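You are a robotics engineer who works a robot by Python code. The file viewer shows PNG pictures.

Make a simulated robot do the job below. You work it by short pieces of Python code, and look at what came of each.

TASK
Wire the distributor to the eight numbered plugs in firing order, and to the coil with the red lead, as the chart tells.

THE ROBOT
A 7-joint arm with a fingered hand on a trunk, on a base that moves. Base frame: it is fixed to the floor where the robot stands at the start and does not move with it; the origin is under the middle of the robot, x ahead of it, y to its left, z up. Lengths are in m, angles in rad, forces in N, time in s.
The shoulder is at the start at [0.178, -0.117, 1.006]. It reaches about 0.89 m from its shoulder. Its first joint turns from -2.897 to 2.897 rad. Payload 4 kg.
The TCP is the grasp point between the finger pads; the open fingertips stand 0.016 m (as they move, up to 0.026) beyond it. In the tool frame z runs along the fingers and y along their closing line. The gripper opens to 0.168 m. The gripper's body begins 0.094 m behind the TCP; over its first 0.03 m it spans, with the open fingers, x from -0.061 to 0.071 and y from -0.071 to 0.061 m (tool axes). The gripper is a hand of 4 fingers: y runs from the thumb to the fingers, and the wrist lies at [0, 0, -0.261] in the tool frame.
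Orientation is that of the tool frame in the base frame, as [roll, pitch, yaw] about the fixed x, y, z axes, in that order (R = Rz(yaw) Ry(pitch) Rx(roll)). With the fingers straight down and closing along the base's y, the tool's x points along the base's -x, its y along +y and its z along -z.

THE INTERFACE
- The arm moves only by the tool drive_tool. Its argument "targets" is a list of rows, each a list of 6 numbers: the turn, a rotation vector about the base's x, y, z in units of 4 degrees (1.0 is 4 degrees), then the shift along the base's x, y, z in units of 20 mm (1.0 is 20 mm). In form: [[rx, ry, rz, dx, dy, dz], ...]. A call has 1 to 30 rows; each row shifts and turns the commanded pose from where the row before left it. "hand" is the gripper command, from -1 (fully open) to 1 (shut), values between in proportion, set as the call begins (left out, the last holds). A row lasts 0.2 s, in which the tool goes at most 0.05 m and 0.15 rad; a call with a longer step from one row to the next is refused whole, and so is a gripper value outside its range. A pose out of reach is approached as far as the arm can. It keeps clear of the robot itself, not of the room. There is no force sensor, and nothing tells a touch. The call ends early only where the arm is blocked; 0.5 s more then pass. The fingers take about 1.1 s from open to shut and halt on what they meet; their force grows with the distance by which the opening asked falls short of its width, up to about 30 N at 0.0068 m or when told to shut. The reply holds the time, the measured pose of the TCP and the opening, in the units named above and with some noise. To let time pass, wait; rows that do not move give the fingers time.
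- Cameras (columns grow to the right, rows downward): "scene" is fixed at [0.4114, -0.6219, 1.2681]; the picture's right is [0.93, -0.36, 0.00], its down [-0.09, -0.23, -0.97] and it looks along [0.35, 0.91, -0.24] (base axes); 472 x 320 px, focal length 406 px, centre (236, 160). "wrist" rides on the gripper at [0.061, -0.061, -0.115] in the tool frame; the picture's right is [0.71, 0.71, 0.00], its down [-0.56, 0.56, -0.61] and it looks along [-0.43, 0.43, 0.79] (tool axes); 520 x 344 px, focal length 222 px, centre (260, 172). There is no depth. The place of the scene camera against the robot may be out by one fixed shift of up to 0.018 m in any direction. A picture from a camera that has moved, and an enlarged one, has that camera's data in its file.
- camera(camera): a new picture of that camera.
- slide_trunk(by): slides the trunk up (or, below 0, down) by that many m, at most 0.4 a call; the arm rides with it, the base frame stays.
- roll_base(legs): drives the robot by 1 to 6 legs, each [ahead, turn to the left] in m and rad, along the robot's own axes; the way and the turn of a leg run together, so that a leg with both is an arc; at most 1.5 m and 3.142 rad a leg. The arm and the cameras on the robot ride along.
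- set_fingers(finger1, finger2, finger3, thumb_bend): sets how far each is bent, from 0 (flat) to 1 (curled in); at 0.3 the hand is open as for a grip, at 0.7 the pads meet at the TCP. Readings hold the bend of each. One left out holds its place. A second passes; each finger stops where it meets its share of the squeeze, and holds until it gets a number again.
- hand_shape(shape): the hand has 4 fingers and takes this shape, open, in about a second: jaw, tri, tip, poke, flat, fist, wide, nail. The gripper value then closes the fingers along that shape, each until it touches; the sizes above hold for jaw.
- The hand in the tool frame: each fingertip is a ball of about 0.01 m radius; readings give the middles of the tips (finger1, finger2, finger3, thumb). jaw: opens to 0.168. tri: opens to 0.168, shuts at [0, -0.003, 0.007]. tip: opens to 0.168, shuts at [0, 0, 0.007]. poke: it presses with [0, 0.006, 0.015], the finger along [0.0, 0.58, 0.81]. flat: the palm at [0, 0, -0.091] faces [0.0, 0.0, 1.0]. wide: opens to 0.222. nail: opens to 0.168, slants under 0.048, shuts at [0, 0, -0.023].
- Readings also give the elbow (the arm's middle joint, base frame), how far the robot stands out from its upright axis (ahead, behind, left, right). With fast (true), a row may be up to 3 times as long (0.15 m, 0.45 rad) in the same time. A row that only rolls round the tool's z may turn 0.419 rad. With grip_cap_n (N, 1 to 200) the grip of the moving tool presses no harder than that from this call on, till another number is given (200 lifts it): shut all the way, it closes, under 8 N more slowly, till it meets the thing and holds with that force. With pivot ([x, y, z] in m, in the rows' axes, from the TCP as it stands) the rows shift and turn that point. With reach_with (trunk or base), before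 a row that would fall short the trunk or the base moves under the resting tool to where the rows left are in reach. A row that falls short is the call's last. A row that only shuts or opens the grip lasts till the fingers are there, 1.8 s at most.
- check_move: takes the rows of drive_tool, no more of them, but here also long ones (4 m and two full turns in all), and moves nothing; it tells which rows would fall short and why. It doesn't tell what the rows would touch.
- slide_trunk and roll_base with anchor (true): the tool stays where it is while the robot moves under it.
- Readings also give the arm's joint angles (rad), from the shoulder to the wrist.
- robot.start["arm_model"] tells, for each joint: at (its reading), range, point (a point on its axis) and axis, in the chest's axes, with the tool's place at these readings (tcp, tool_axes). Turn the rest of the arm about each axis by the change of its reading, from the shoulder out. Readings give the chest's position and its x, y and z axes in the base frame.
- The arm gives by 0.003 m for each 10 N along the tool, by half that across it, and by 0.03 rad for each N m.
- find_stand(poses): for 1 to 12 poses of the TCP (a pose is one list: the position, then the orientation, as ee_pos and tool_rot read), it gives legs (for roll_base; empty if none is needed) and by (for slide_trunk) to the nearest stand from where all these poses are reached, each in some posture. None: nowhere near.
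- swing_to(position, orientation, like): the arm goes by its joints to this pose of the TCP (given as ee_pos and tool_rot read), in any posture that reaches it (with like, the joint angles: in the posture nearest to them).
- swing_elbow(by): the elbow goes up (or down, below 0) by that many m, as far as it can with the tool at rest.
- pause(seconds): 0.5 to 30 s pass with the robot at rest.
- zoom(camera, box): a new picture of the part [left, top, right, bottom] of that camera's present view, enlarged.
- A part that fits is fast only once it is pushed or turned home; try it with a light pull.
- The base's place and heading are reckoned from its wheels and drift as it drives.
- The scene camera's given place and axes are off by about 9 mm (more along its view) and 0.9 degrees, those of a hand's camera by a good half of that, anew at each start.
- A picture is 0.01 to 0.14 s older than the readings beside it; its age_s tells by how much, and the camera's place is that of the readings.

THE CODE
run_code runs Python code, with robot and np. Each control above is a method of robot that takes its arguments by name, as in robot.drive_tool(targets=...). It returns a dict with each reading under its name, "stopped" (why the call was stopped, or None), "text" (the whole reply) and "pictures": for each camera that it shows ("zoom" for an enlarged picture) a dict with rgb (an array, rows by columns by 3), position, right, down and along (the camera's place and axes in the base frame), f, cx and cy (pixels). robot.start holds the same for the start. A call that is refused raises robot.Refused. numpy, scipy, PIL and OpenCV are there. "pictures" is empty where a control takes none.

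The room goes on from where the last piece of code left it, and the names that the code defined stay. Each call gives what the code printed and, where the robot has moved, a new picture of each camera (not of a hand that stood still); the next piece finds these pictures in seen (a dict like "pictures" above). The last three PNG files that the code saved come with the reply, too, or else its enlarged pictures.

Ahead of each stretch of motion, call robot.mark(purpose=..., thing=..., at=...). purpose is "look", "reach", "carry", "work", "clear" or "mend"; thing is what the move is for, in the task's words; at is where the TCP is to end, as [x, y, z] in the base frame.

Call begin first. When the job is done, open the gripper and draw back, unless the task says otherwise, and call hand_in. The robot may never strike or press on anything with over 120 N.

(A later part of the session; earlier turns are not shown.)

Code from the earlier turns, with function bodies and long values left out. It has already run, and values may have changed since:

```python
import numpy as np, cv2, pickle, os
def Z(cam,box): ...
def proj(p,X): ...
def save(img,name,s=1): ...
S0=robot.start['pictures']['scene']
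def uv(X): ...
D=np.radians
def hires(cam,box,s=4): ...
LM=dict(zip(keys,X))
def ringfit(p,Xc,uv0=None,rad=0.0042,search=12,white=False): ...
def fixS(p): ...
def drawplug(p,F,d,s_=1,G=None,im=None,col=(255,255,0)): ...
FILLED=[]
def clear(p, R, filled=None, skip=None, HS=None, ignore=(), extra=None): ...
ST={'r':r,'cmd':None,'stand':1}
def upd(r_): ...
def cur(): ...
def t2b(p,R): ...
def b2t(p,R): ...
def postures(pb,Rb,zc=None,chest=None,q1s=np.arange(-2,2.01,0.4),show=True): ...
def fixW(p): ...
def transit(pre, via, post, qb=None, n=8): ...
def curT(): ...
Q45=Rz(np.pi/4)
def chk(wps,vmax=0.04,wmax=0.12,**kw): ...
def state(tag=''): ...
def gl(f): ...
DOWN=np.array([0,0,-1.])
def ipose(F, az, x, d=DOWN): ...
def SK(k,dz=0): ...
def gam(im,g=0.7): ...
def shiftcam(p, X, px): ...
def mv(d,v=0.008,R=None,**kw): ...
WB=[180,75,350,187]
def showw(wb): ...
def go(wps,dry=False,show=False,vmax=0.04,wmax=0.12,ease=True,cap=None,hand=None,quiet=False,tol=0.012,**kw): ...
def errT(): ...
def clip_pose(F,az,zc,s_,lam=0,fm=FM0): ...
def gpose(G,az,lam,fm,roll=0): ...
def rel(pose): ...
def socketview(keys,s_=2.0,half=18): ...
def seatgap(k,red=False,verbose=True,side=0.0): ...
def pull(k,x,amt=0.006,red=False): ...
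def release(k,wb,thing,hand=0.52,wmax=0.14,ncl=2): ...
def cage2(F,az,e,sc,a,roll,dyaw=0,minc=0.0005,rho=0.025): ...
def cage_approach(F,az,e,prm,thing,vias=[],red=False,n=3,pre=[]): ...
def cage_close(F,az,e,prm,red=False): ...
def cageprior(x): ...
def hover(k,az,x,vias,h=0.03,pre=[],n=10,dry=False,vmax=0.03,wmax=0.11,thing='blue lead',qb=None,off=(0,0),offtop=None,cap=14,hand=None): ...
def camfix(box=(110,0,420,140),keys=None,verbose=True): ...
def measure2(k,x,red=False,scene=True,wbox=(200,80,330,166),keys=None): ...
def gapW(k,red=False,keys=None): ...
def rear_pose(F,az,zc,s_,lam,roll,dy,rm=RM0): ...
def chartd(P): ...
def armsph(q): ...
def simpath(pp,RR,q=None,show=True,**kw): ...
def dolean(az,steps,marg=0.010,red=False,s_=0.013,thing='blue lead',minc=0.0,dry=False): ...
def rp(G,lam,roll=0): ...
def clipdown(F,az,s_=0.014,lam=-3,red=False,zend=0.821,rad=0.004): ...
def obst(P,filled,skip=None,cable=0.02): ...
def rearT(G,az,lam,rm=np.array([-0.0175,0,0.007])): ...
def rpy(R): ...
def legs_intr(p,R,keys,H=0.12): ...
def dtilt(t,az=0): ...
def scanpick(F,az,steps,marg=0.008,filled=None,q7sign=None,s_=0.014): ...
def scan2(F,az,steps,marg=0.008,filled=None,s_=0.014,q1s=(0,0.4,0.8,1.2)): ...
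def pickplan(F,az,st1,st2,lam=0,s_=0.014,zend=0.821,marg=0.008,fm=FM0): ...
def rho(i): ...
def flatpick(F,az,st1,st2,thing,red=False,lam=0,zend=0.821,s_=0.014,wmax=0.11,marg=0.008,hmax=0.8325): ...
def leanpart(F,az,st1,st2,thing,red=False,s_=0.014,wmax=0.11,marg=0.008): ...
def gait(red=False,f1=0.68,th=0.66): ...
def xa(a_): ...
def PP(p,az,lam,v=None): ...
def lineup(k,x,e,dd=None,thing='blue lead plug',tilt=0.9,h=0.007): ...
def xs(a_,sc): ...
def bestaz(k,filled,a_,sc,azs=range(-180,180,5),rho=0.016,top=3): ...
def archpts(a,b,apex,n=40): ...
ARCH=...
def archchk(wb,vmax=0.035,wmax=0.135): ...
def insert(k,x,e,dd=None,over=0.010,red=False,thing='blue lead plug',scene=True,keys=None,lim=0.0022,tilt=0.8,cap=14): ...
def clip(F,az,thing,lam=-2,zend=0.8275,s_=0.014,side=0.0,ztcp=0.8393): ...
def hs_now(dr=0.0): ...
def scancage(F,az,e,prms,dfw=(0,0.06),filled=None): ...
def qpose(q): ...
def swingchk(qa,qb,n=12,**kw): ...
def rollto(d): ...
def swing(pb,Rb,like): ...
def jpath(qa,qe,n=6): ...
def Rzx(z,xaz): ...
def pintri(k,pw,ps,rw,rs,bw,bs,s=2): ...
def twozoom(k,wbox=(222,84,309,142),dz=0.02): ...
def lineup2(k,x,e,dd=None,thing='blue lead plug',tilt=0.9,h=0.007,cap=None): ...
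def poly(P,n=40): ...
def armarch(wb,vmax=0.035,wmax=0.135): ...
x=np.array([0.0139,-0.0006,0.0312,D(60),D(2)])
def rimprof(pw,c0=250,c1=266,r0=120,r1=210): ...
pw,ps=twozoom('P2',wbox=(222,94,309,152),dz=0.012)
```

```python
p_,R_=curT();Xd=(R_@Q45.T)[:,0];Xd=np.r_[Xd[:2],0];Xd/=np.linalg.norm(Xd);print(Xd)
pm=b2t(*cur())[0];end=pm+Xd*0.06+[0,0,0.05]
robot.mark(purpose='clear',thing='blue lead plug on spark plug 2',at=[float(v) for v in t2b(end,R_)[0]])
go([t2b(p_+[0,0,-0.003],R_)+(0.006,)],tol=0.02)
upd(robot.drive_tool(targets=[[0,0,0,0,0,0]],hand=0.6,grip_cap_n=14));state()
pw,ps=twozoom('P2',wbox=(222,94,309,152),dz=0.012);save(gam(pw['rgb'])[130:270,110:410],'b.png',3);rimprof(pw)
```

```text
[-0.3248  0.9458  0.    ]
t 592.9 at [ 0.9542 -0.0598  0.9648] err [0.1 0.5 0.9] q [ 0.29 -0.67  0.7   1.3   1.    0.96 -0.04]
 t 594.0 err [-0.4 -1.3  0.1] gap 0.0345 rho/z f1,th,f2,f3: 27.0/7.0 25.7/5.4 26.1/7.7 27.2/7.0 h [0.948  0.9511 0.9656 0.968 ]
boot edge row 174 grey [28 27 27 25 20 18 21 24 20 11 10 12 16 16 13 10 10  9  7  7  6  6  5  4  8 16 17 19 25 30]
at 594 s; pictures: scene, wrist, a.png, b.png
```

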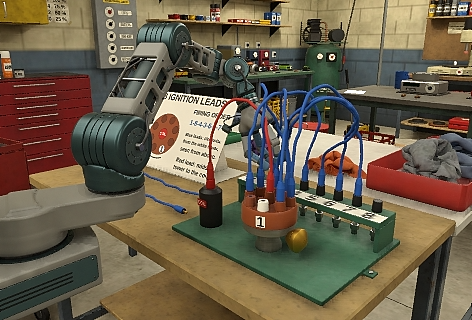

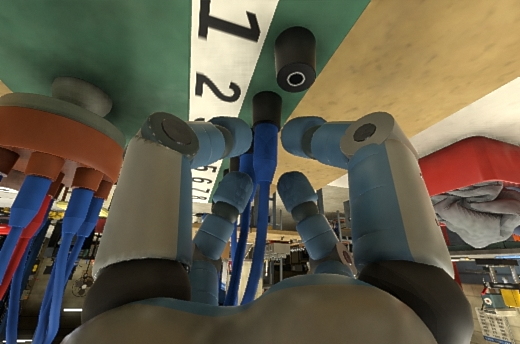

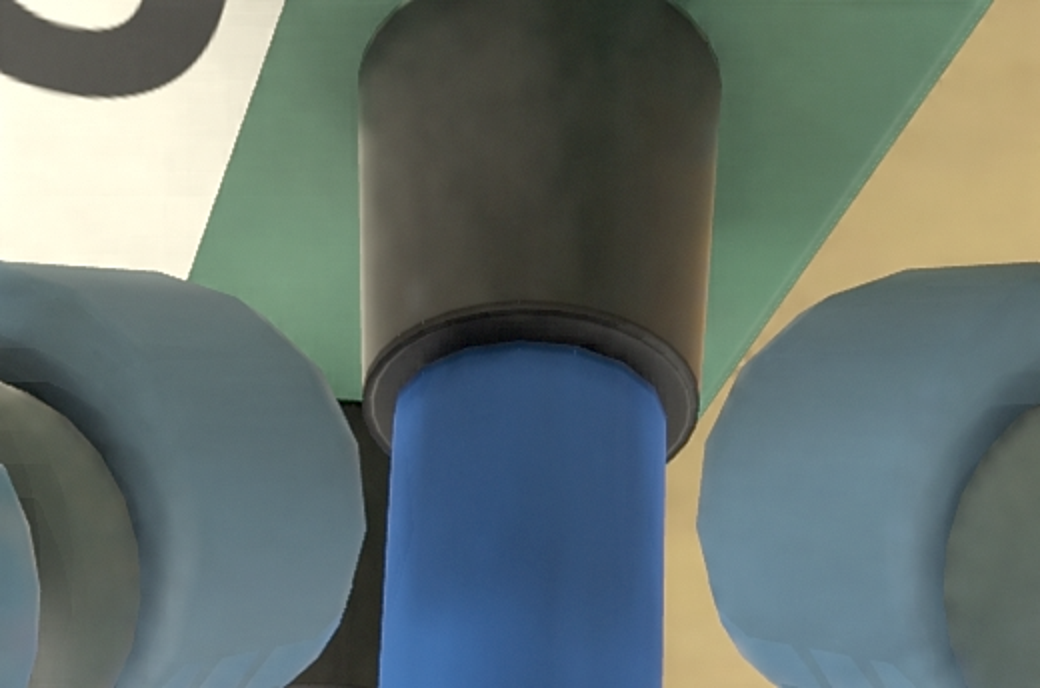

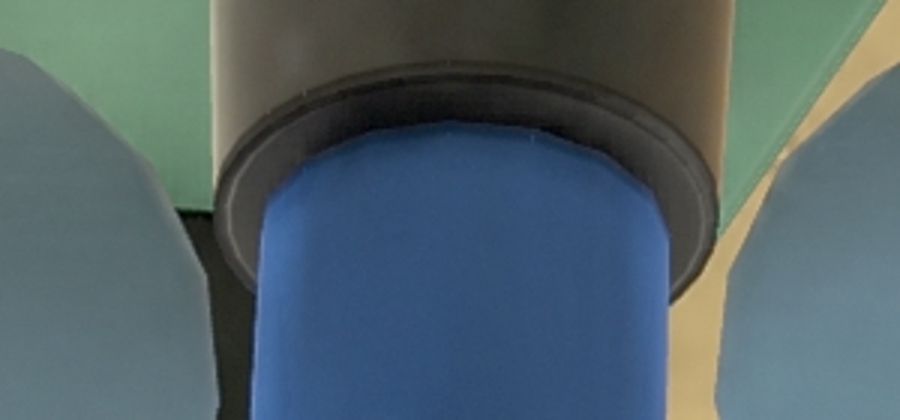

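```python
pw=hires('wrist',(0,150,130,236),6);save(gam(pw['rgb']),'a.png',1.3)
ims=[]
for k in ['T2','T7','T6','C','P5','P6','P7','coil']:
    u,v=proj(fixS(S0),LM[k]+[0,0,0.004]);p=Z('scene',[u-39,v-26,u+39,v+27]);pp_=fixS(p);c=proj(pp_,LM[k]).astype(int)
    ims.append(cv2.resize(gam(p['rgb'])[c[1]-45:c[1]+25,c[0]-40:c[0]+40],None,fx=4,fy=4,interpolation=cv2.INTER_CUBIC));seatgap(k,red=k in('C','coil'))
save(np.vstack([np.hstack(ims[:4]),np.hstack(ims[4:])]),'b.png')
```

```text
T2 gap mm 1.3 level 1.00
T7 gap mm 0.5 level 1.00
T6 gap mm -0.1 level 1.00
C gap mm 0.2 level 0.99
P5 gap mm -0.1 level 1.00
P6 gap mm -0.2 level 1.00
P7 gap mm 0.3 level 1.00
coil gap mm -3.0 level 1.00
at 594 s; pictures: a.png, b.png
```

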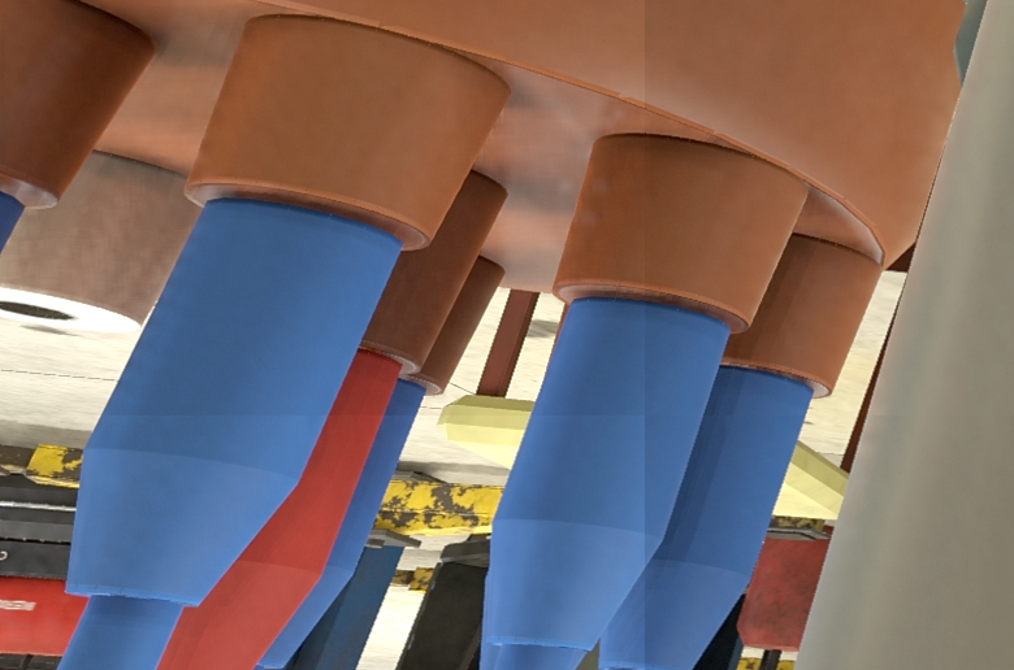

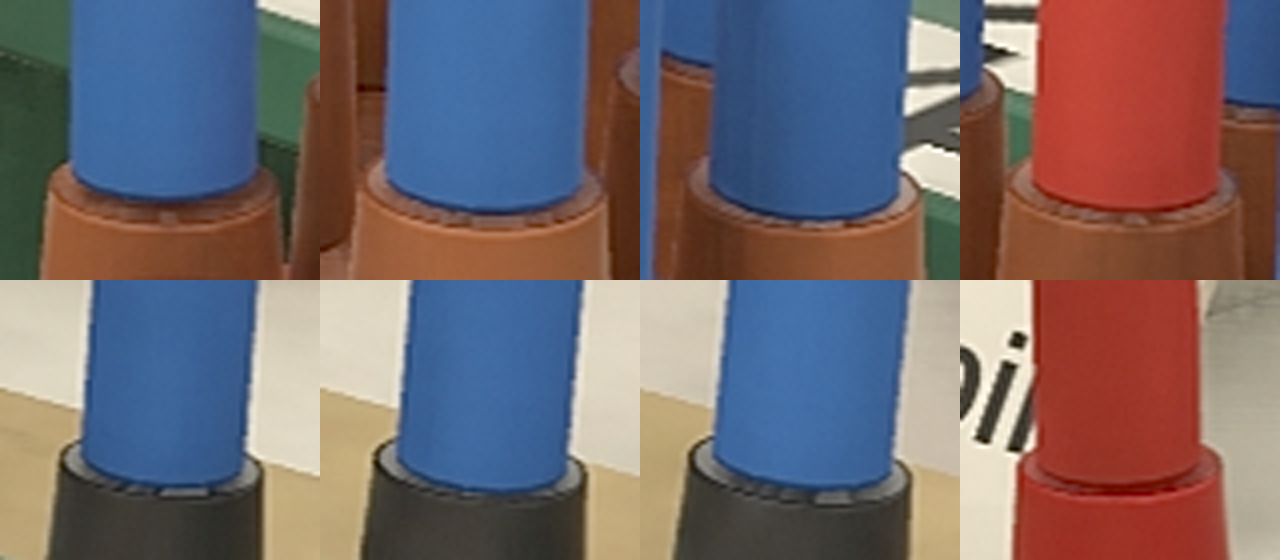

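```python
k='P2';u,v=proj(fixS(S0),LM[k]+[0,0,0.022]);p=fixS(Z('scene',[u-39,v-26,u+39,v+27]))
raw=gam(p['rgb']);c=proj(p,LM[k]+[0,0,0.022]).astype(int)
big=cv2.resize(raw,None,fx=5,fy=5,interpolation=cv2.INTER_CUBIC);im=drawplug(p,LM[k],DOWN,5,im=big.copy())
sl=(slice((c[1]-70)*5,(c[1]+70)*5),slice((c[0]-55)*5,(c[0]+55)*5))
save(np.hstack([big[sl],im[sl]]),'a.png')
pw=fixW(hires('wrist',(225,85,305,200),6));save(gam(pw['rgb']),'b.png',1.5)
```

```text
at 594 s; pictures: a.png, b.png
```

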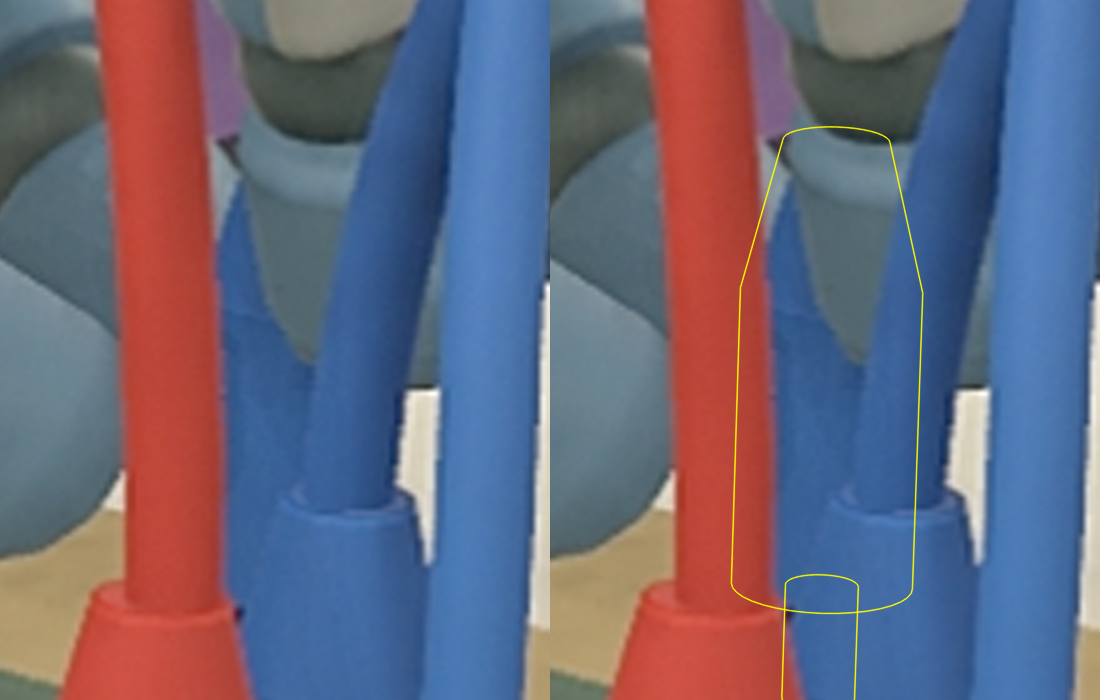

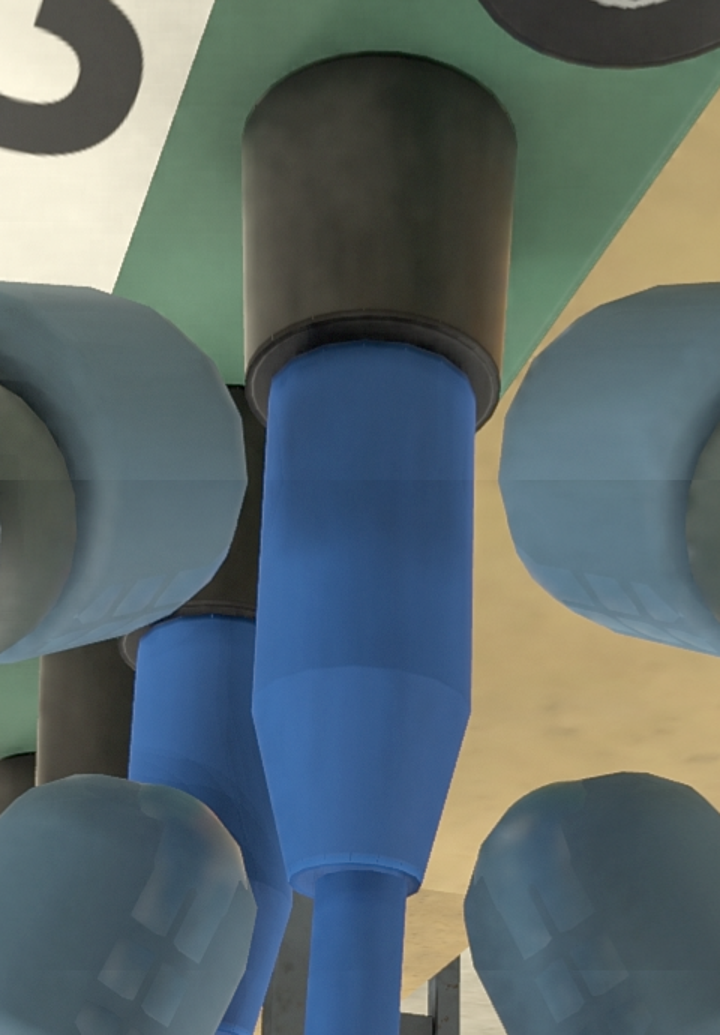

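```python
p_,R_=curT()
end=p_+Xd*0.065+[-0.012,0,0.05]
wb=[t2b(p_+[0,0,0.014]+Xd*0.003,R_)+(0.008,),t2b(p_+[0,0,0.026]+Xd*0.018,R_)+(0.012,),t2b(end,R_)+(0.02,)]
go(wb,dry=True)
if ST['chart']>0.03:
    go(wb);state()
FILLED.append('P2')
pw=fixW(robot.camera(camera='wrist')['pictures']['wrist']);u,v=proj(pw,LM['T2']);print(u,v)
save(gam(hires('wrist',(max(0,u-60),v-30,max(0,u-60)+130,v+56),6)['rgb']),'a.png',1.3)
save(hires('scene',(90,60,390,260),4)['rgb'],'b.png')
```

```text
n 8 ikerr 0.0003 worst (0.0105, 'P2', 'th', 0) chart (0.153, 'arm', 8) table 0.118 q [ 0.13 -0.64  0.59  1.3   1.24  1.05 -0.17]
t 596.1 at [0.9212 0.0011 1.0142] err [0.2 0.  0.3] q [ 0.11 -0.62  0.59  1.31  1.24  1.05 -0.18]
 t 596.1 err [0.2 0.  0.3] gap 0.0339 rho/z f1,th,f2,f3: 26.3/6.9 25.7/5.4 26.1/7.7 27.2/7.0 h [0.9984 1.0013 1.0158 1.0182]
81.15585979941079 158.22172978732627
at 596 s; pictures: scene, wrist, a.png, b.png
```

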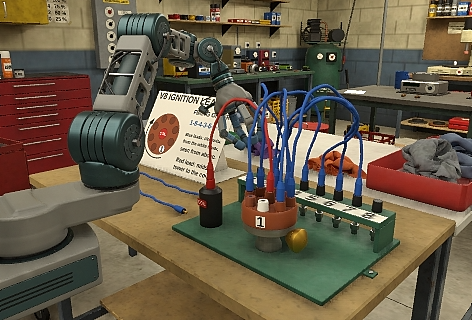

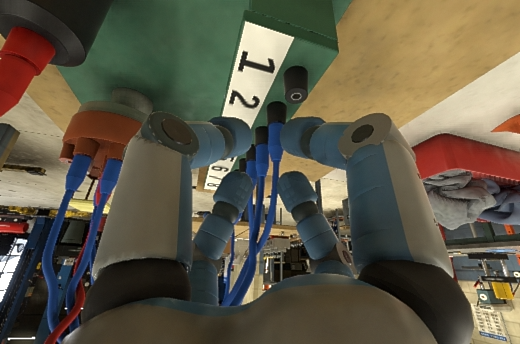

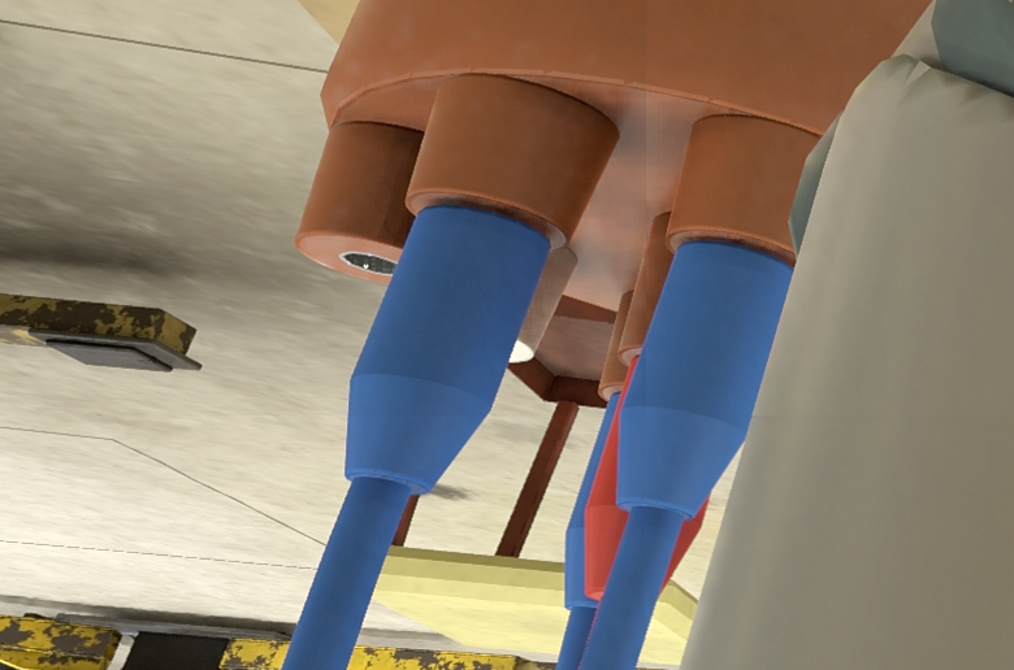

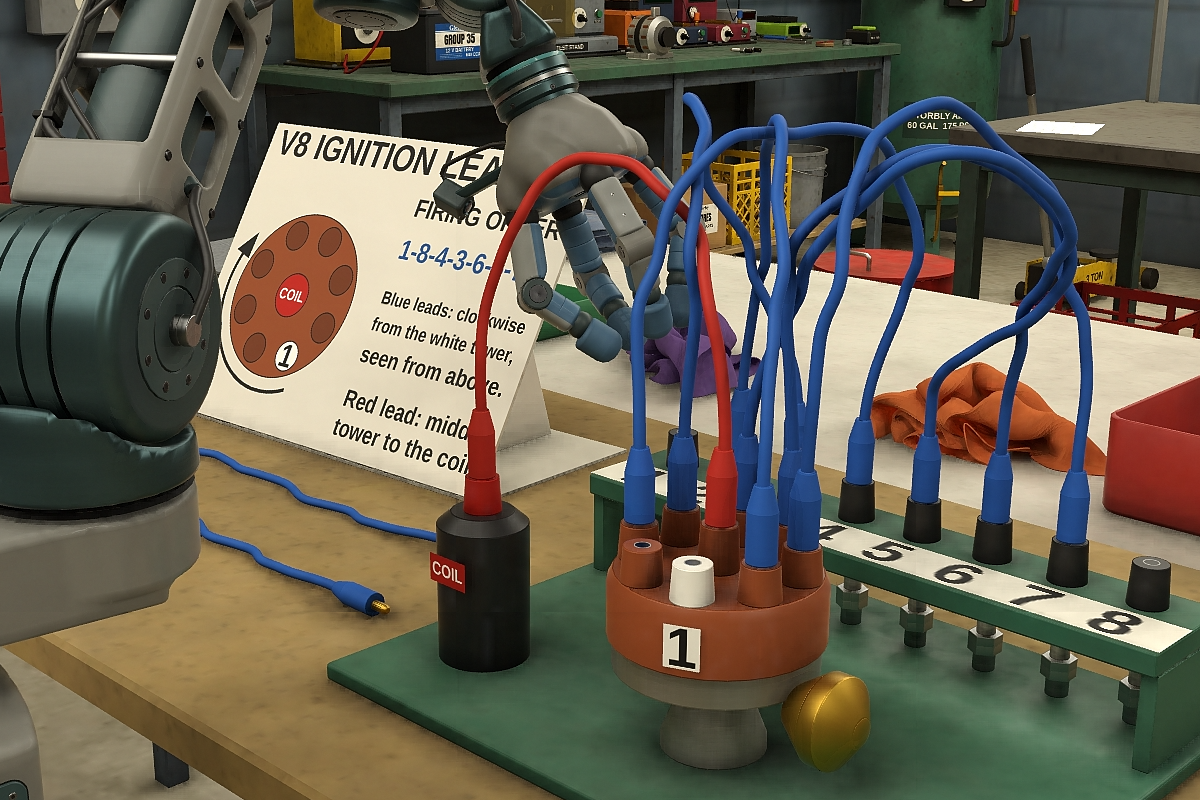

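```python
print(FILLED)
for a_,sc in ((56,0.024),(60,0.027),(64,0.022),(68,0.022),(60,0.031)):
    print('a',a_,'sc',sc)
    print('  T1 first',bestaz('T1',FILLED,a_,sc,azs=range(-100,101,4)),'|| T0 last',bestaz('T0',FILLED+['T1'],a_,sc,azs=range(-100,101,4)))
    print('  T0 first',bestaz('T0',FILLED,a_,sc,azs=range(-100,101,4)),'|| T1 last',bestaz('T1',FILLED+['T0'],a_,sc,azs=range(-100,101,4)))
fl=[k for k in FILLED if k!='T2']
for a_,sc in ((58,0.027),(62,0.030),(58,0.033)):
    print('T2',a_,sc,bestaz('T2',fl,a_,sc,azs=range(-100,101,4),rho=0.022),'|| with T0',bestaz('T2',fl+['T0'],a_,sc,azs=range(-100,101,4),rho=0.022),'|| with T1',bestaz('T2',fl+['T1'],a_,sc,azs=range(-100,101,4),rho=0.022))
```

```text
['T6', 'P7', 'P5', 'T5', 'T4', 'P6', 'coil', 'C', 'P4', 'T3', 'P3', 'T2', 'T7', 'P2']
a 56 sc 0.024
  T1 first 36:6.3(plugC) 60:2.1(plugC) -56:0.6(plugT2) || T0 last 56:1.1(plugT7) -8:0.7(plugT1) -96:-1.4(plugC)
  T0 first -32:6.6(plugT7) -60:2.2(plugC) 56:1.1(plugT7) || T1 last 12:0.7(plugT0) -56:0.6(plugT2) 96:-1.1(plugT2)
a 60 sc 0.027
  T1 first 32:6.2(plugT2) 60:2.9(plugC) -52:2.2(plugT2) || T0 last 56:0.6(plugT1) -12:0.3(plugT1) -92:-1.6(plugT7)
  T0 first -32:5.9(plugC) -60:3.2(plugC) 52:2.2(plugT7) || T1 last -56:0.7(plugT2) 12:0.7(plugT0) 92:-1.5(plugT2)
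a 64 sc 0.022
  T1 first 28:3.1(plugT2) -48:2.3(plugT2) 60:1.7(plugC) || T0 last 60:-0.4(plugT7) -12:-0.7(plugT7) -88:-4.2(plugT2)
  T0 first -28:3.4(plugC) 52:2.7(plugT7) -60:2.1(plugC) || T1 last -60:-0.8(plugT2) 16:-0.8(plugT0) 92:-4.2(plugT2)
a 68 sc 0.022
  T1 first -48:3.8(plugT2) 60:2.9(plugC) 28:1.4(plugC) || T0 last -16:-1.2(plugT1) 60:-1.6(plugT1) -88:-5.0(plugT7)
  T0 first 48:4.1(plugT7) -60:2.6(plugT7) -24:1.1(plugT7) || T1 last -60:-1.3(plugT0) 16:-1.4(plugT2) 88:-4.8(plugT2)
a 60 sc 0.031
  T1 first 32:6.5(plugC) 60:4.8(plugC) -48:2.3(plugT2) || T0 last 56:1.1(plugT1) -8:0.8(plugT7) -92:-1.6(plugT7)
  T0 first -32:6.3(plugC) -60:5.0(plugC) 52:2.7(plugT7) || T1 last -56:0.7(plugT2) 12:0.7(plugT0) 92:-1.1(plugT7)
T2 58 0.027 20:3.0(plugC) -16:2.8(plugC) -96:1.8(plugT3) || with T0 -16:2.8(plugC) -96:1.8(plugT3) 16:1.6(plugC) || with T1 -32:-1.7(plugT3) -100:-2.4(plugT1) 36:-2.7(plugT3)
T2 62 0.03 16:3.8(plugC) -92:3.2(plugT3) -20:2.4(plugT3) || with T0 -92:3.2(plugT3) 16:3.0(plugT0) -20:2.4(plugT3) || with T1 -32:-2.2(plugT3) 32:-2.7(plugT1) -100:-2.8(plugT1)
T2 58 0.033 20:4.2(plugT3) -20:3.8(plugT3) -92:1.8(plugT3) || with T0 -20:3.8(plugT3) 16:3.3(plugT0) -92:1.8(plugT3) || with T1 -100:-0.2(plugT3) 36:-0.5(plugT3) -36:-0.9(plugT3)
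at 596 s; pictures: none, as the robot has not moved
```

```python
azT2=-18;xT2=xs(58,0.028)
gT=ipose(SK('T2',0.001),azT2,xT2);Xd=(gT[1]@Q45.T)[:,0];Xd=np.r_[Xd[:2],0];Xd/=np.linalg.norm(Xd)
preA=(gT[0]+Xd*0.07+[0,0,0.045],gT[1]);preB=(gT[0]+Xd*0.035+[0,0,0.034],gT[1])
L=postures(*t2b(*gT),q1s=[0.4,0.8,1.2,1.6])
vias=[(0.86,0.07,1.05),(0.74,0.11,1.06),(0.635,0.03,1.06),(0.625,-0.08,1.05)]
ARCH['T2']=poly([(0.741,-0.167,1.0),(0.742,-0.167,1.07),(0.77,-0.17,1.15),(0.85,-0.17,1.19),(0.93,-0.165,1.13),(0.951,-0.162,0.98)])
ARCH['T7']=poly([(0.742,-0.252,1.0),(0.75,-0.245,1.09),(0.79,-0.2,1.17),(0.86,-0.14,1.19),(0.93,-0.08,1.1),(0.951,-0.062,0.98)])
for m,qb in L[1:3]:
    wb=transit([],vias,[preA,preB+(0.02,)],n=11,qb=qb);print(chk(wb));archchk(wb);armarch(wb)
showw(wb)
```

```text
[ 1.2  -1.45 -0.28  2.46  0.33  0.46 -0.43] margin 0.11
[ 1.6  -1.83 -0.03  2.21  0.31  0.45 -0.44] margin 0.36
n 20 ikerr 0.0003 worst (0.0153, 'plugT2', 'f3', 20) chart (0.153, 'arm', 0) table 0.168 q [ 1.09 -1.49 -0.55  2.53  0.46  0.67 -0.44]
every row is in reach
True
{'red': (0.037, 'f3', 21), 'T4': (0.073, 'f3', 21), 'T5': (0.084, 'f3', 21), 'T6': (0.079, 'f3', 21), 'T3': (0.041, 'f2', 21), 'T2': (0.014, 'f3', 21), 'T7': (0.04, 'f2', 0)}
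arm {'red': (0.072, 16, 21), 'T4': (0.156, 16, 21), 'T5': (0.165, 16, 21), 'T6': (0.158, 16, 21), 'T3': (0.12, 16, 21), 'T2': (0.092, 16, 21), 'T7': (0.114, 16, 0)}
[0.895 0.042 1.037] z [ 0.21 -0.42 -0.88] Xaz 122
[0.859 0.07  1.05 ] z [ 0.28 -0.36 -0.89] Xaz 135
[0.811 0.09  1.056] z [ 0.32 -0.29 -0.9 ] Xaz 149
[0.761 0.105 1.059] z [ 0.35 -0.2  -0.91] Xaz 163
[0.722 0.108 1.06 ] z [ 0.38 -0.12 -0.92] Xaz 174
[0.676 0.08  1.06 ] z [ 0.37 -0.06 -0.93] Xaz -179
[0.639 0.037 1.06 ] z [ 0.37 -0.02 -0.93] Xaz -177
[ 0.624 -0.01   1.058] z [ 0.39 -0.01 -0.92] Xaz 180
[ 0.622 -0.063  1.052] z [ 0.43 -0.05 -0.9 ] Xaz 173
[ 0.636 -0.104  1.047] z [ 0.47 -0.1  -0.88] Xaz 168
[ 0.672 -0.144  1.04 ] z [ 0.5  -0.16 -0.85] Xaz 162
[ 0.705 -0.155  1.029] z [ 0.5  -0.16 -0.85] Xaz 162
at 596 s; pictures: scene, wrist
```

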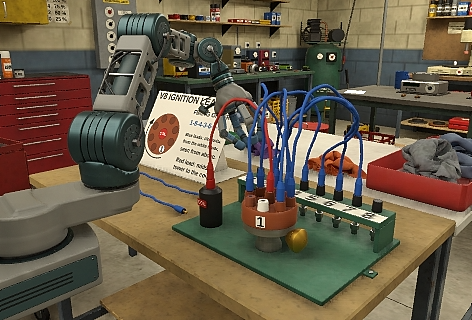

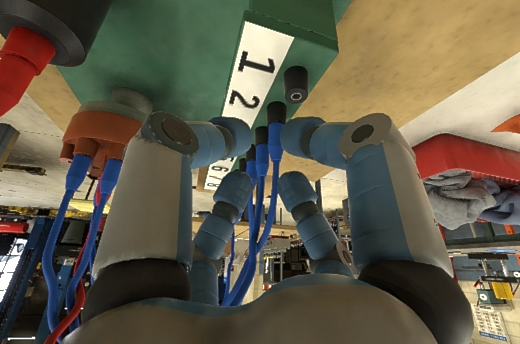

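```python
vias=[(0.86,0.065,1.05),(0.745,0.10,1.06),(0.66,0.03,1.06),(0.645,-0.07,1.05)]
wb=transit([],vias,[preA,preB+(0.02,)],n=11,qb=L[-1][1]);ok=chk(wb);archchk(wb[:-2]);armarch(wb[:-2])
if ok and ST['chart']>0.05:
    robot.mark(purpose='mend',thing='blue lead plug in tower T2, risen 1 mm',at=[float(v) for v in t2b(*gT)[0]])
    go(wb,hand=0.685,cap=14,wmax=0.13);state()
    cf=camfix();pw=fixW(hires('wrist',(200,70,330,260),4));save(drawplug(pw,LM['T2'],DOWN,1,im=gam(pw['rgb'])),'a.png',1.2)
```

```text
n 19 ikerr 0.0003 worst (0.0153, 'plugT2', 'f3', 19) chart (0.153, 'arm', 0) table 0.168 q [ 1.09 -1.49 -0.54  2.53  0.46  0.66 -0.44]
every row is in reach
{'red': (0.062, 'f2', 16), 'T4': (0.139, 'f3', 16), 'T5': (0.156, 'f3', 16), 'T6': (0.152, 'f3', 16), 'T3': (0.086, 'f3', 0), 'T2': (0.074, 'f3', 16), 'T7': (0.04, 'f2', 0)}
arm {'red': (0.125, 16, 16), 'T4': (0.222, 16, 16), 'T5': (0.232, 16, 16), 'T6': (0.227, 16, 16), 'T3': (0.141, 16, 0), 'T2': (0.157, 16, 16), 'T7': (0.114, 16, 0)}
t 600.3 at [ 0.705  -0.1567  1.03  ] err [-0.1 -2.   1. ] q [ 1.38 -1.74 -0.34  2.38  0.42  0.61 -0.43]
 t 600.3 err [-0.1 -2.   1. ] gap 0.0261 rho/z f1,th,f2,f3: 22.2/7.6 23.2/6.8 21.2/7.2 22.2/6.0 h [1.0153 1.0156 1.0318 1.0333]
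few rings ['T1']
at 600 s; pictures: scene, wrist, a.png
```

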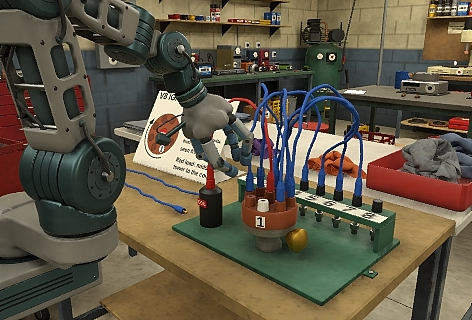

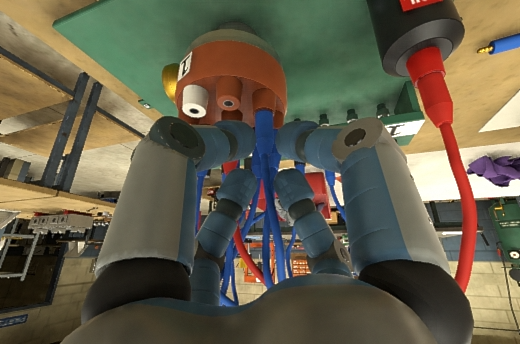

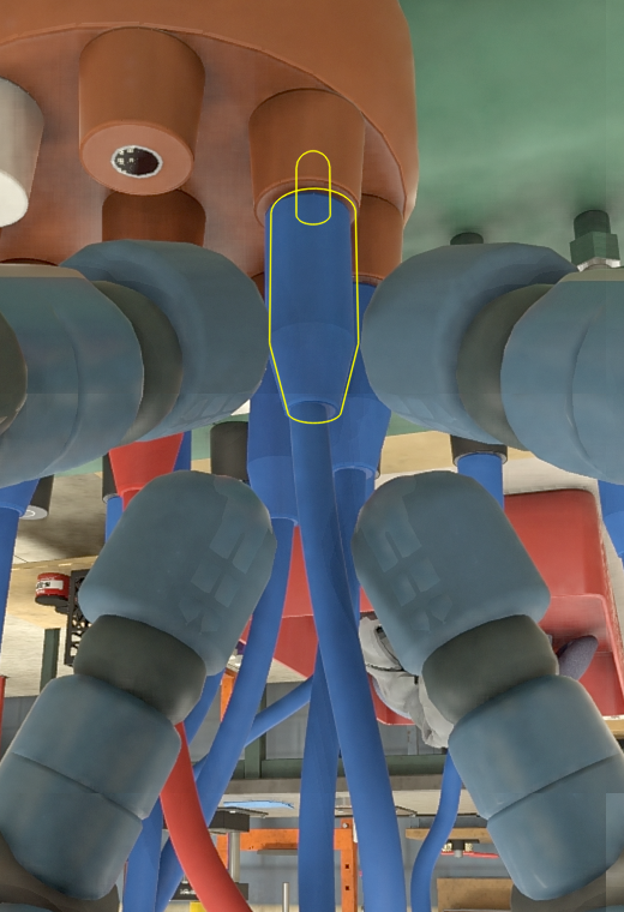

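```python
pw=fixW(Z('wrist',[200,70,287,128]));dz=(LM['T1']-pw['position'])@pw['along'];c_,sc_,kk=ringfit(pw,LM['T1'],search=40,white=False,rad=0.0042)
sh=uv(shiftcam(pw,LM['T1'],c_)['position']-pw['position']);rw=uv(LM['T1']-pw['position']);rw/=np.linalg.norm(rw);print(np.round(sh*1000,1),sc_,kk,rw)
sh=sh+rw*(-0.002-sh[0])/rw[0];print('shift',np.round(sh*1000,1))
off=errT();off[2]=0;off*=0.5
g2=(gT[0]-sh-off,gT[1])
HSn=hs_now()
for dz_,dx_ in ((0.028,0.016),(0.016,0.002),(0.008,0),(0,0)): print(clear(gT[0]+Xd*dx_+[0,0,dz_],gT[1],HS=HSn))
wb=[t2b(g2[0]+Xd*0.016+[0,0,0.028],g2[1])+(0.012,),t2b(g2[0]+Xd*0.002+[0,0,0.016],g2[1])+(0.008,),t2b(*g2)+(0.006,)]
go(wb);state()
pw=fixW(Z('wrist',WB));save(gam(pw['rgb']),'a.png',1.5);u,v=proj(fixS(S0),LM['T2']+[0,0,0.02]);ps=fixS(Z('scene',[u-39,v-26,u+39,v+27]));save(gam(ps['rgb']),'b.png',2)
```

```text
[0.4 0.6 0. ] 0.9415334139287252 1.0106470162835528 [ 0.7072 -0.3701 -0.6024]
shift [-2.   1.9  2. ]
(0.0029, 'plugT2', 'f2')
(0.0054, 'plugT2', 'f1')
(0.0022, 'plugT2', 'f1')
(0.0022, 'plugT2', 'f1')
t 602.2 at [ 0.7409 -0.1657  0.992 ] err [ 0.5  0.6 -1. ] q [ 1.34 -1.59 -0.17  2.37  0.33  0.44 -0.42]
 t 602.2 err [ 0.5  0.6 -1. ] gap 0.0261 rho/z f1,th,f2,f3: 22.2/7.6 23.2/6.8 21.2/7.2 22.2/6.0 h [0.9773 0.9776 0.9938 0.9954]
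at 602 s; pictures: scene, wrist, a.png, b.png
```

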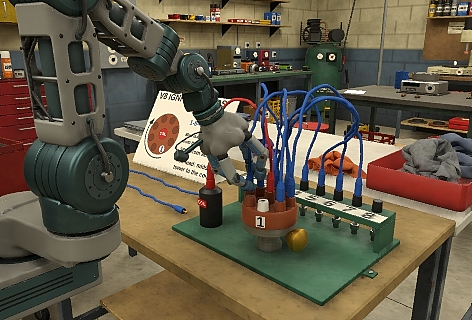

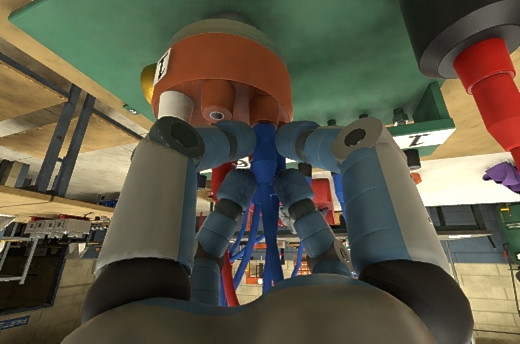

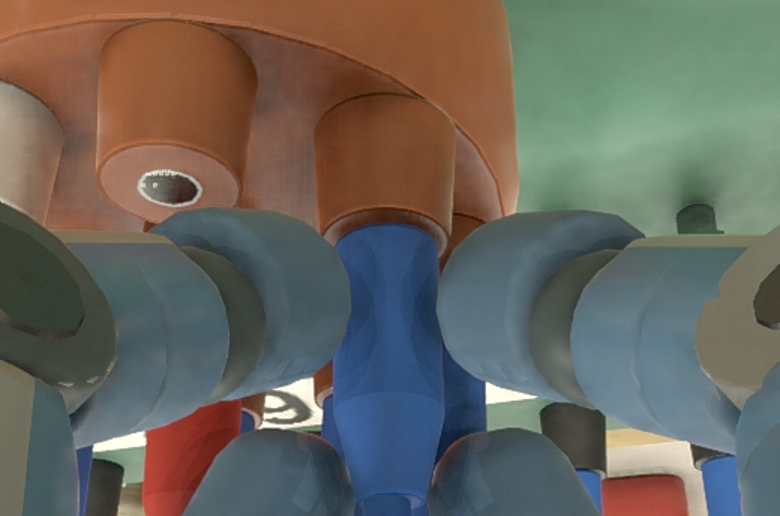

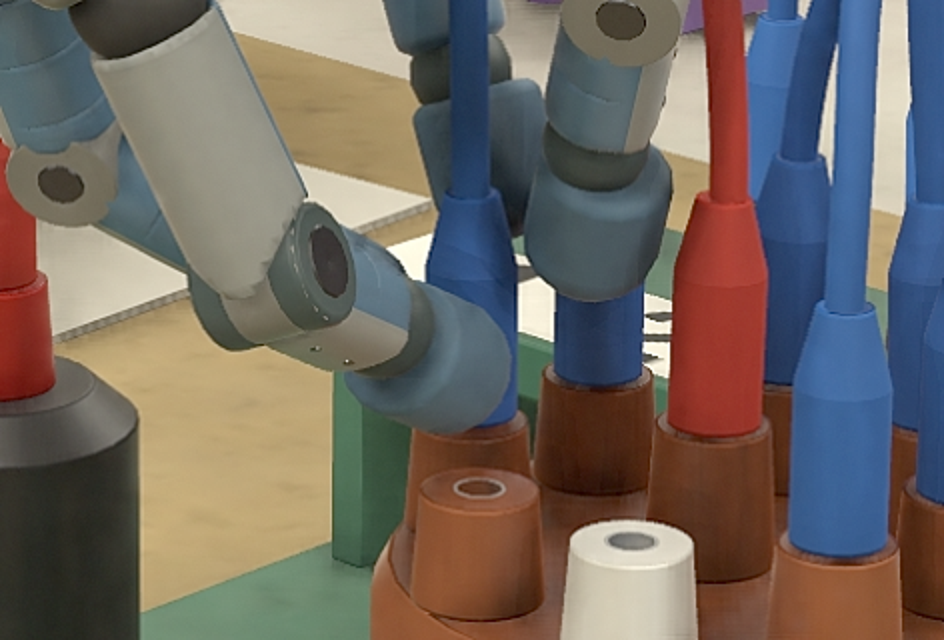

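```python
upd(robot.drive_tool(targets=[[0,0,0,0,0,0]],hand=1,grip_cap_n=10));state();seatgap('T2',side=0.3)
pN,RN=curT()
robot.mark(purpose='work',thing='press the plug home in tower T2',at=[float(v) for v in cur()[0]])
mv(np.array([0,0,-0.012])-Xd*0.002,v=0.006,tol=0.03);state();seatgap('T2',side=0.3)
pw=fixW(Z('wrist',[222,94,309,152]));save(gam(pw['rgb']),'a.png',1.5);ps=fixS(Z('scene',[u-39,v-26,u+39,v+27]));save(gam(ps['rgb']),'b.png',2)
```

```text
t 603.4 err [-1.   0.1 -0.4] gap 0.0135 rho/z f1,th,f2,f3: 15.6/6.9 15.4/7.5 15.7/7.8 16.3/5.4 h [0.9809 0.9807 0.9918 0.994 ]
T2 gap mm 1.4 level 1.00
t 604.4 at [ 0.742  -0.1661  0.9898] err [-0.2  0.8  8.8] q [ 1.34 -1.59 -0.16  2.38  0.32  0.42 -0.42]
 t 604.4 err [-0.2  0.8  8.8] gap 0.0152 rho/z f1,th,f2,f3: 15.3/5.5 15.4/6.0 14.8/6.8 16.3/5.4 h [0.9796 0.9788 0.9895 0.9913]
T2 gap mm 0.1 level 1.00
at 604 s; pictures: scene, wrist, a.png, b.png
```

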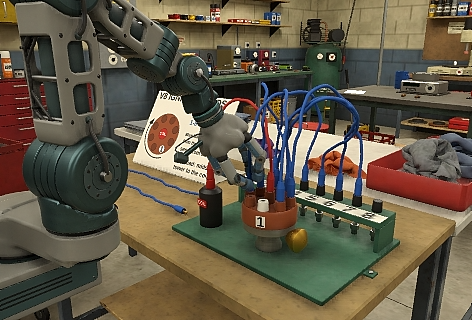

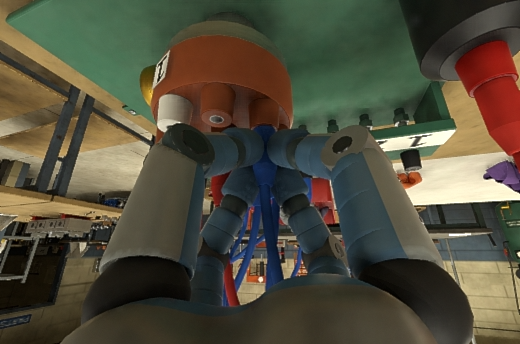

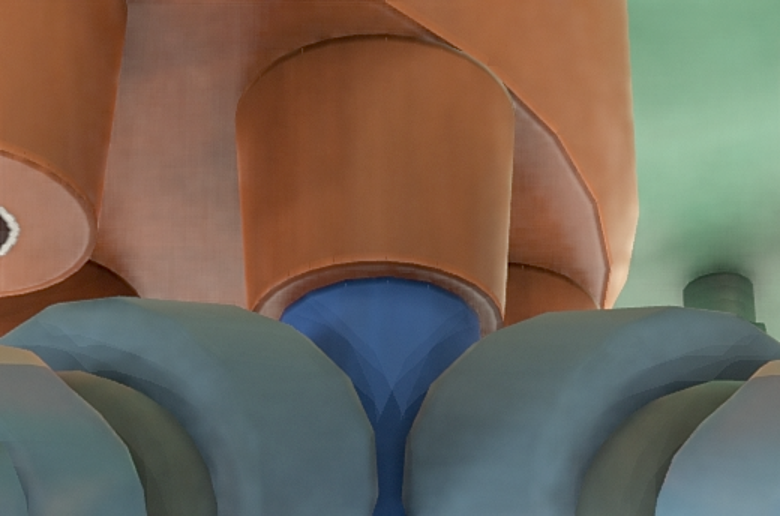

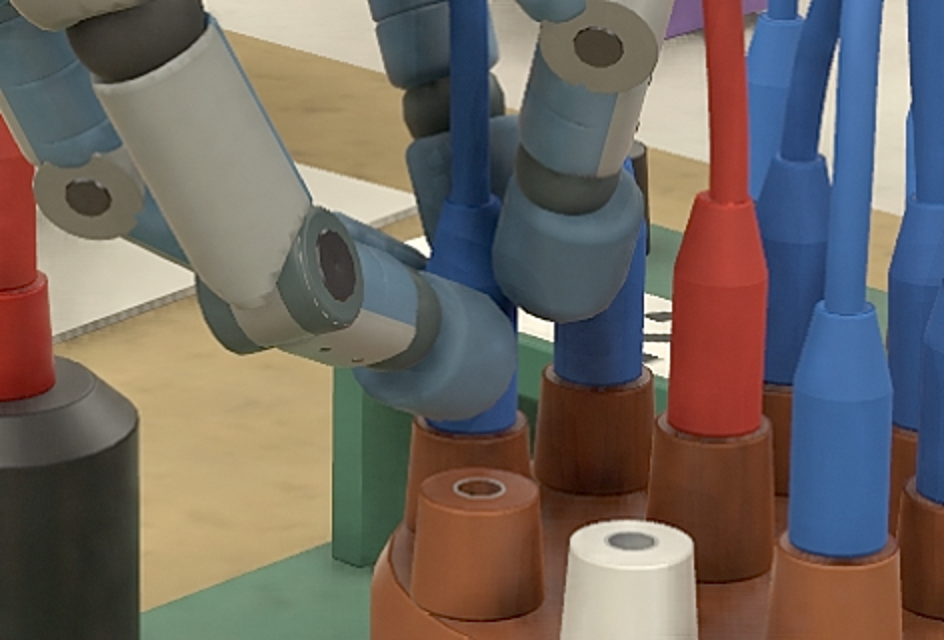

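```python
robot.mark(purpose='work',thing='light pull on the plug in tower T2',at=[float(v) for v in cur()[0]])
mv(np.array([0,0,0.0088+0.0035])+Xd*0.0022,v=0.008,tol=0.03);state();seatgap('T2',side=0.3)
pw=fixW(Z('wrist',[222,94,309,152]));save(gam(pw['rgb']),'a.png',1.5)
```

```text
t 605.5 at [ 0.7404 -0.1666  0.9907] err [ 0.2 -0.4 -2.6] q [ 1.34 -1.58 -0.17  2.37  0.32  0.44 -0.43]
 t 605.5 err [ 0.2 -0.4 -2.6] gap 0.0153 rho/z f1,th,f2,f3: 16.2/6.4 15.4/6.0 14.8/6.8 16.3/5.4 h [0.9791 0.9798 0.9903 0.992 ]
T2 gap mm -0.1 level 1.00
at 605 s; pictures: scene, wrist, a.png
```

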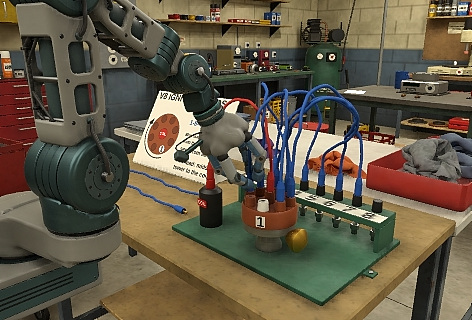

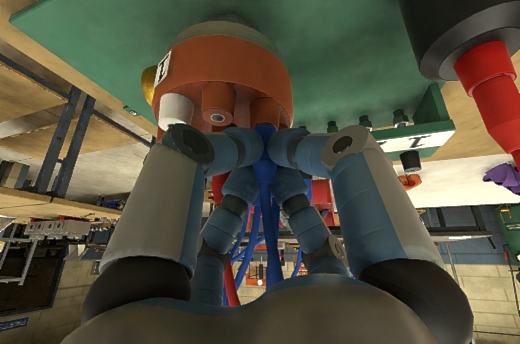

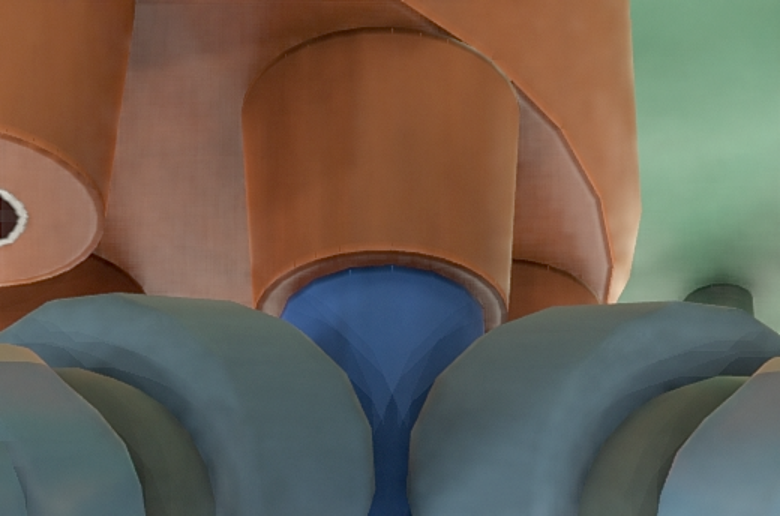

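```python
p_,R_=curT();end=p_+Xd*0.06+[0,0,0.04]
robot.mark(purpose='clear',thing='blue lead plug in tower T2',at=[float(v) for v in t2b(end,R_)[0]])
go([t2b(p_+[0,0,-0.002],R_)+(0.006,)],tol=0.02)
upd(robot.drive_tool(targets=[[0,0,0,0,0,0]],hand=0.695,grip_cap_n=14));state();seatgap('T2',side=0.3)
p_,R_=curT()
F4=np.array([0.752,0.086,0.8297]);az4=D(-89)
hv=clip_pose(F4,az4,0.858,0.014,-2);hv2=clip_pose(F4+[-0.008,0.008,0],az4,0.89,0.014,-2)
L=postures(*t2b(*hv),q1s=[0,0.4,0.8,1.2,1.6])
pre=[(p_+[0,0,0.016]+Xd*0.002,R_,0.008),(p_+[0,0,0.028]+Xd*0.016,R_,0.012),(p_+Xd*0.05+[0,0,0.04],R_,0.02)]
vias=[(0.645,-0.07,1.04),(0.645,0.04,1.02),(0.69,0.12,0.96)]
for m,qb in L:
    wb=transit(pre,vias,[hv2,hv+(0.015,)],n=9,qb=qb);go(wb,dry=True);archchk(wb[2:]);armarch(wb[2:])
showw(wb)
```

```text
t 605.8 at [ 0.7404 -0.1666  0.9906] err [ 0.2 -0.4 -0.7] q [ 1.34 -1.58 -0.17  2.37  0.32  0.44 -0.43]
 t 607.0 err [-0.1 -0.3  0.3] gap 0.0251 rho/z f1,th,f2,f3: 22.0/7.0 22.0/6.5 20.6/6.3 22.8/6.7 h [0.9774 0.9779 0.994  0.9946]
T2 gap mm -0.1 level 0.73
[ 0.   -0.38  0.17  2.36 -0.04  0.6  -1.96] margin 0.21
[ 0.4  -0.96  0.29  2.18 -0.04  0.65 -1.78] margin 0.38
[ 0.8  -1.43  0.47  1.9  -0.04  0.76 -1.71] margin 0.67
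[ 1.2  -1.82  0.67  1.54 -0.05  0.91 -1.71] margin 0.54
[ 1.6  -2.16  0.91  1.11 -0.07  1.1  -1.75] margin 0.20
n 27 ikerr 0.0003 worst (0.0007, 'plugT2', 'f1', 0) chart (0.161, 'f3', 27) table 0.027 q [ 0.76 -1.39  0.45  1.93 -0.04  0.75 -1.71]
{'red': (0.003, 'f3', 0), 'T4': (0.036, 'f3', 0), 'T5': (0.047, 'f3', 0), 'T6': (0.043, 'f3', 0), 'T3': (0.004, 'f2', 0), 'T2': (0.003, 'f2', 2), 'T7': (0.027, 'f3', 0)}
arm {'red': (0.036, 16, 0), 'T4': (0.109, 16, 0), 'T5': (0.12, 16, 0), 'T6': (0.115, 16, 0), 'T3': (0.075, 16, 0), 'T2': (0.044, 16, 0), 'T7': (0.078, 16, 0)}
n 26 ikerr 0.0003 worst (0.0007, 'plugT2', 'f1', 0) chart (0.161, 'f3', 26) table 0.027 q [ 0.76 -1.39  0.45  1.92 -0.04  0.75 -1.71]
{'red': (0.003, 'f3', 0), 'T4': (0.036, 'f3', 0), 'T5': (0.047, 'f3', 0), 'T6': (0.043, 'f3', 0), 'T3': (0.004, 'f2', 0), 'T2': (0.002, 'f2', 2), 'T7': (0.027, 'f3', 0)}
arm {'red': (0.036, 16, 0), 'T4': (0.109, 16, 0), 'T5': (0.12, 16, 0), 'T6': (0.115, 16, 0), 'T3': (0.075, 16, 0), 'T2': (0.044, 16, 0), 'T7': (0.078, 16, 0)}
n 26 ikerr 0.0003 worst (0.0007, 'plugT2', 'f1', 0) chart (0.161, 'f3', 26) table 0.027 q [ 0.78 -1.41  0.46  1.91 -0.04  0.75 -1.71]
{'red': (0.003, 'f3', 0), 'T4': (0.036, 'f3', 0), 'T5': (0.047, 'f3', 0), 'T6': (0.043, 'f3', 0), 'T3': (0.004, 'f2', 0), 'T2': (0.002, 'f2', 2), 'T7': (0.027, 'f3', 0)}
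arm {'red': (0.036, 16, 0), 'T4': (0.109, 16, 0), 'T5': (0.12, 16, 0), 'T6': (0.115, 16, 0), 'T3': (0.075, 16, 0), 'T2': (0.044, 16, 0), 'T7': (0.078, 16, 0)}
n 26 ikerr 0.0003 worst (0.0007, 'plugT2', 'f1', 0) chart (0.161, 'f3', 26) table 0.027 q [ 0.8  -1.43  0.47  1.9  -0.04  0.76 -1.71]
{'red': (0.003, 'f3', 0), 'T4': (0.036, 'f3', 0), 'T5': (0.047, 'f3', 0), 'T6': (0.043, 'f3', 0), 'T3': (0.004, 'f2', 0), 'T2': (0.002, 'f2', 2), 'T7': (0.027, 'f3', 0)}
arm {'red': (0.036, 16, 0), 'T4': (0.109, 16, 0), 'T5': (0.12, 16, 0), 'T6': (0.115, 16, 0), 'T3': (0.075, 16, 0), 'T2': (0.044, 16, 0), 'T7': (0.078, 16, 0)}
n 26 ikerr 0.0003 worst (0.0007, 'plugT2', 'f1', 0) chart (0.161, 'f3', 26) table 0.027 q [ 0.82 -1.45  0.48  1.88 -0.04  0.77 -1.71]
{'red': (0.003, 'f3', 0), 'T4': (0.036, 'f3', 0), 'T5': (0.047, 'f3', 0), 'T6': (0.043, 'f3', 0), 'T3': (0.004, 'f2', 0), 'T2': (0.002, 'f2', 2), 'T7': (0.027, 'f3', 0)}
arm {'red': (0.036, 16, 0), 'T4': (0.109, 16, 0), 'T5': (0.12, 16, 0), 'T6': (0.115, 16, 0), 'T3': (0.075, 16, 0), 'T2': (0.044, 16, 0), 'T7': (0.078, 16, 0)}
[ 0.738 -0.166  1.007] z [ 0.5  -0.16 -0.85] Xaz 162
[ 0.725 -0.161  1.019] z [ 0.5  -0.16 -0.85] Xaz 162
[ 0.693 -0.151  1.031] z [ 0.5  -0.16 -0.85] Xaz 162
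[ 0.664 -0.114  1.038] z [ 0.46 -0.08 -0.89] Xaz 176
[ 0.646 -0.075  1.04 ] z [ 0.39 -0.02 -0.92] Xaz -170
[ 0.638 -0.033  1.037] z [ 0.32  0.02 -0.95] Xaz -155
[0.638 0.014 1.028] z [ 0.24  0.04 -0.97] Xaz -140
[0.651 0.052 1.015] z [ 0.18  0.04 -0.98] Xaz -127
[0.67  0.09  0.992] z [ 0.12  0.04 -0.99] Xaz -116
[0.688 0.118 0.964] z [ 0.07  0.03 -1.  ] Xaz -105
[0.71  0.128 0.933] z [ 0.02  0.03 -1.  ] Xaz -96
[0.743 0.125 0.898] z [-0.    0.03 -1.  ] Xaz -89
[0.751 0.117 0.866] z [-0.    0.03 -1.  ] Xaz -89
at 607 s; pictures: scene, wrist, 2054_zoom.png
```

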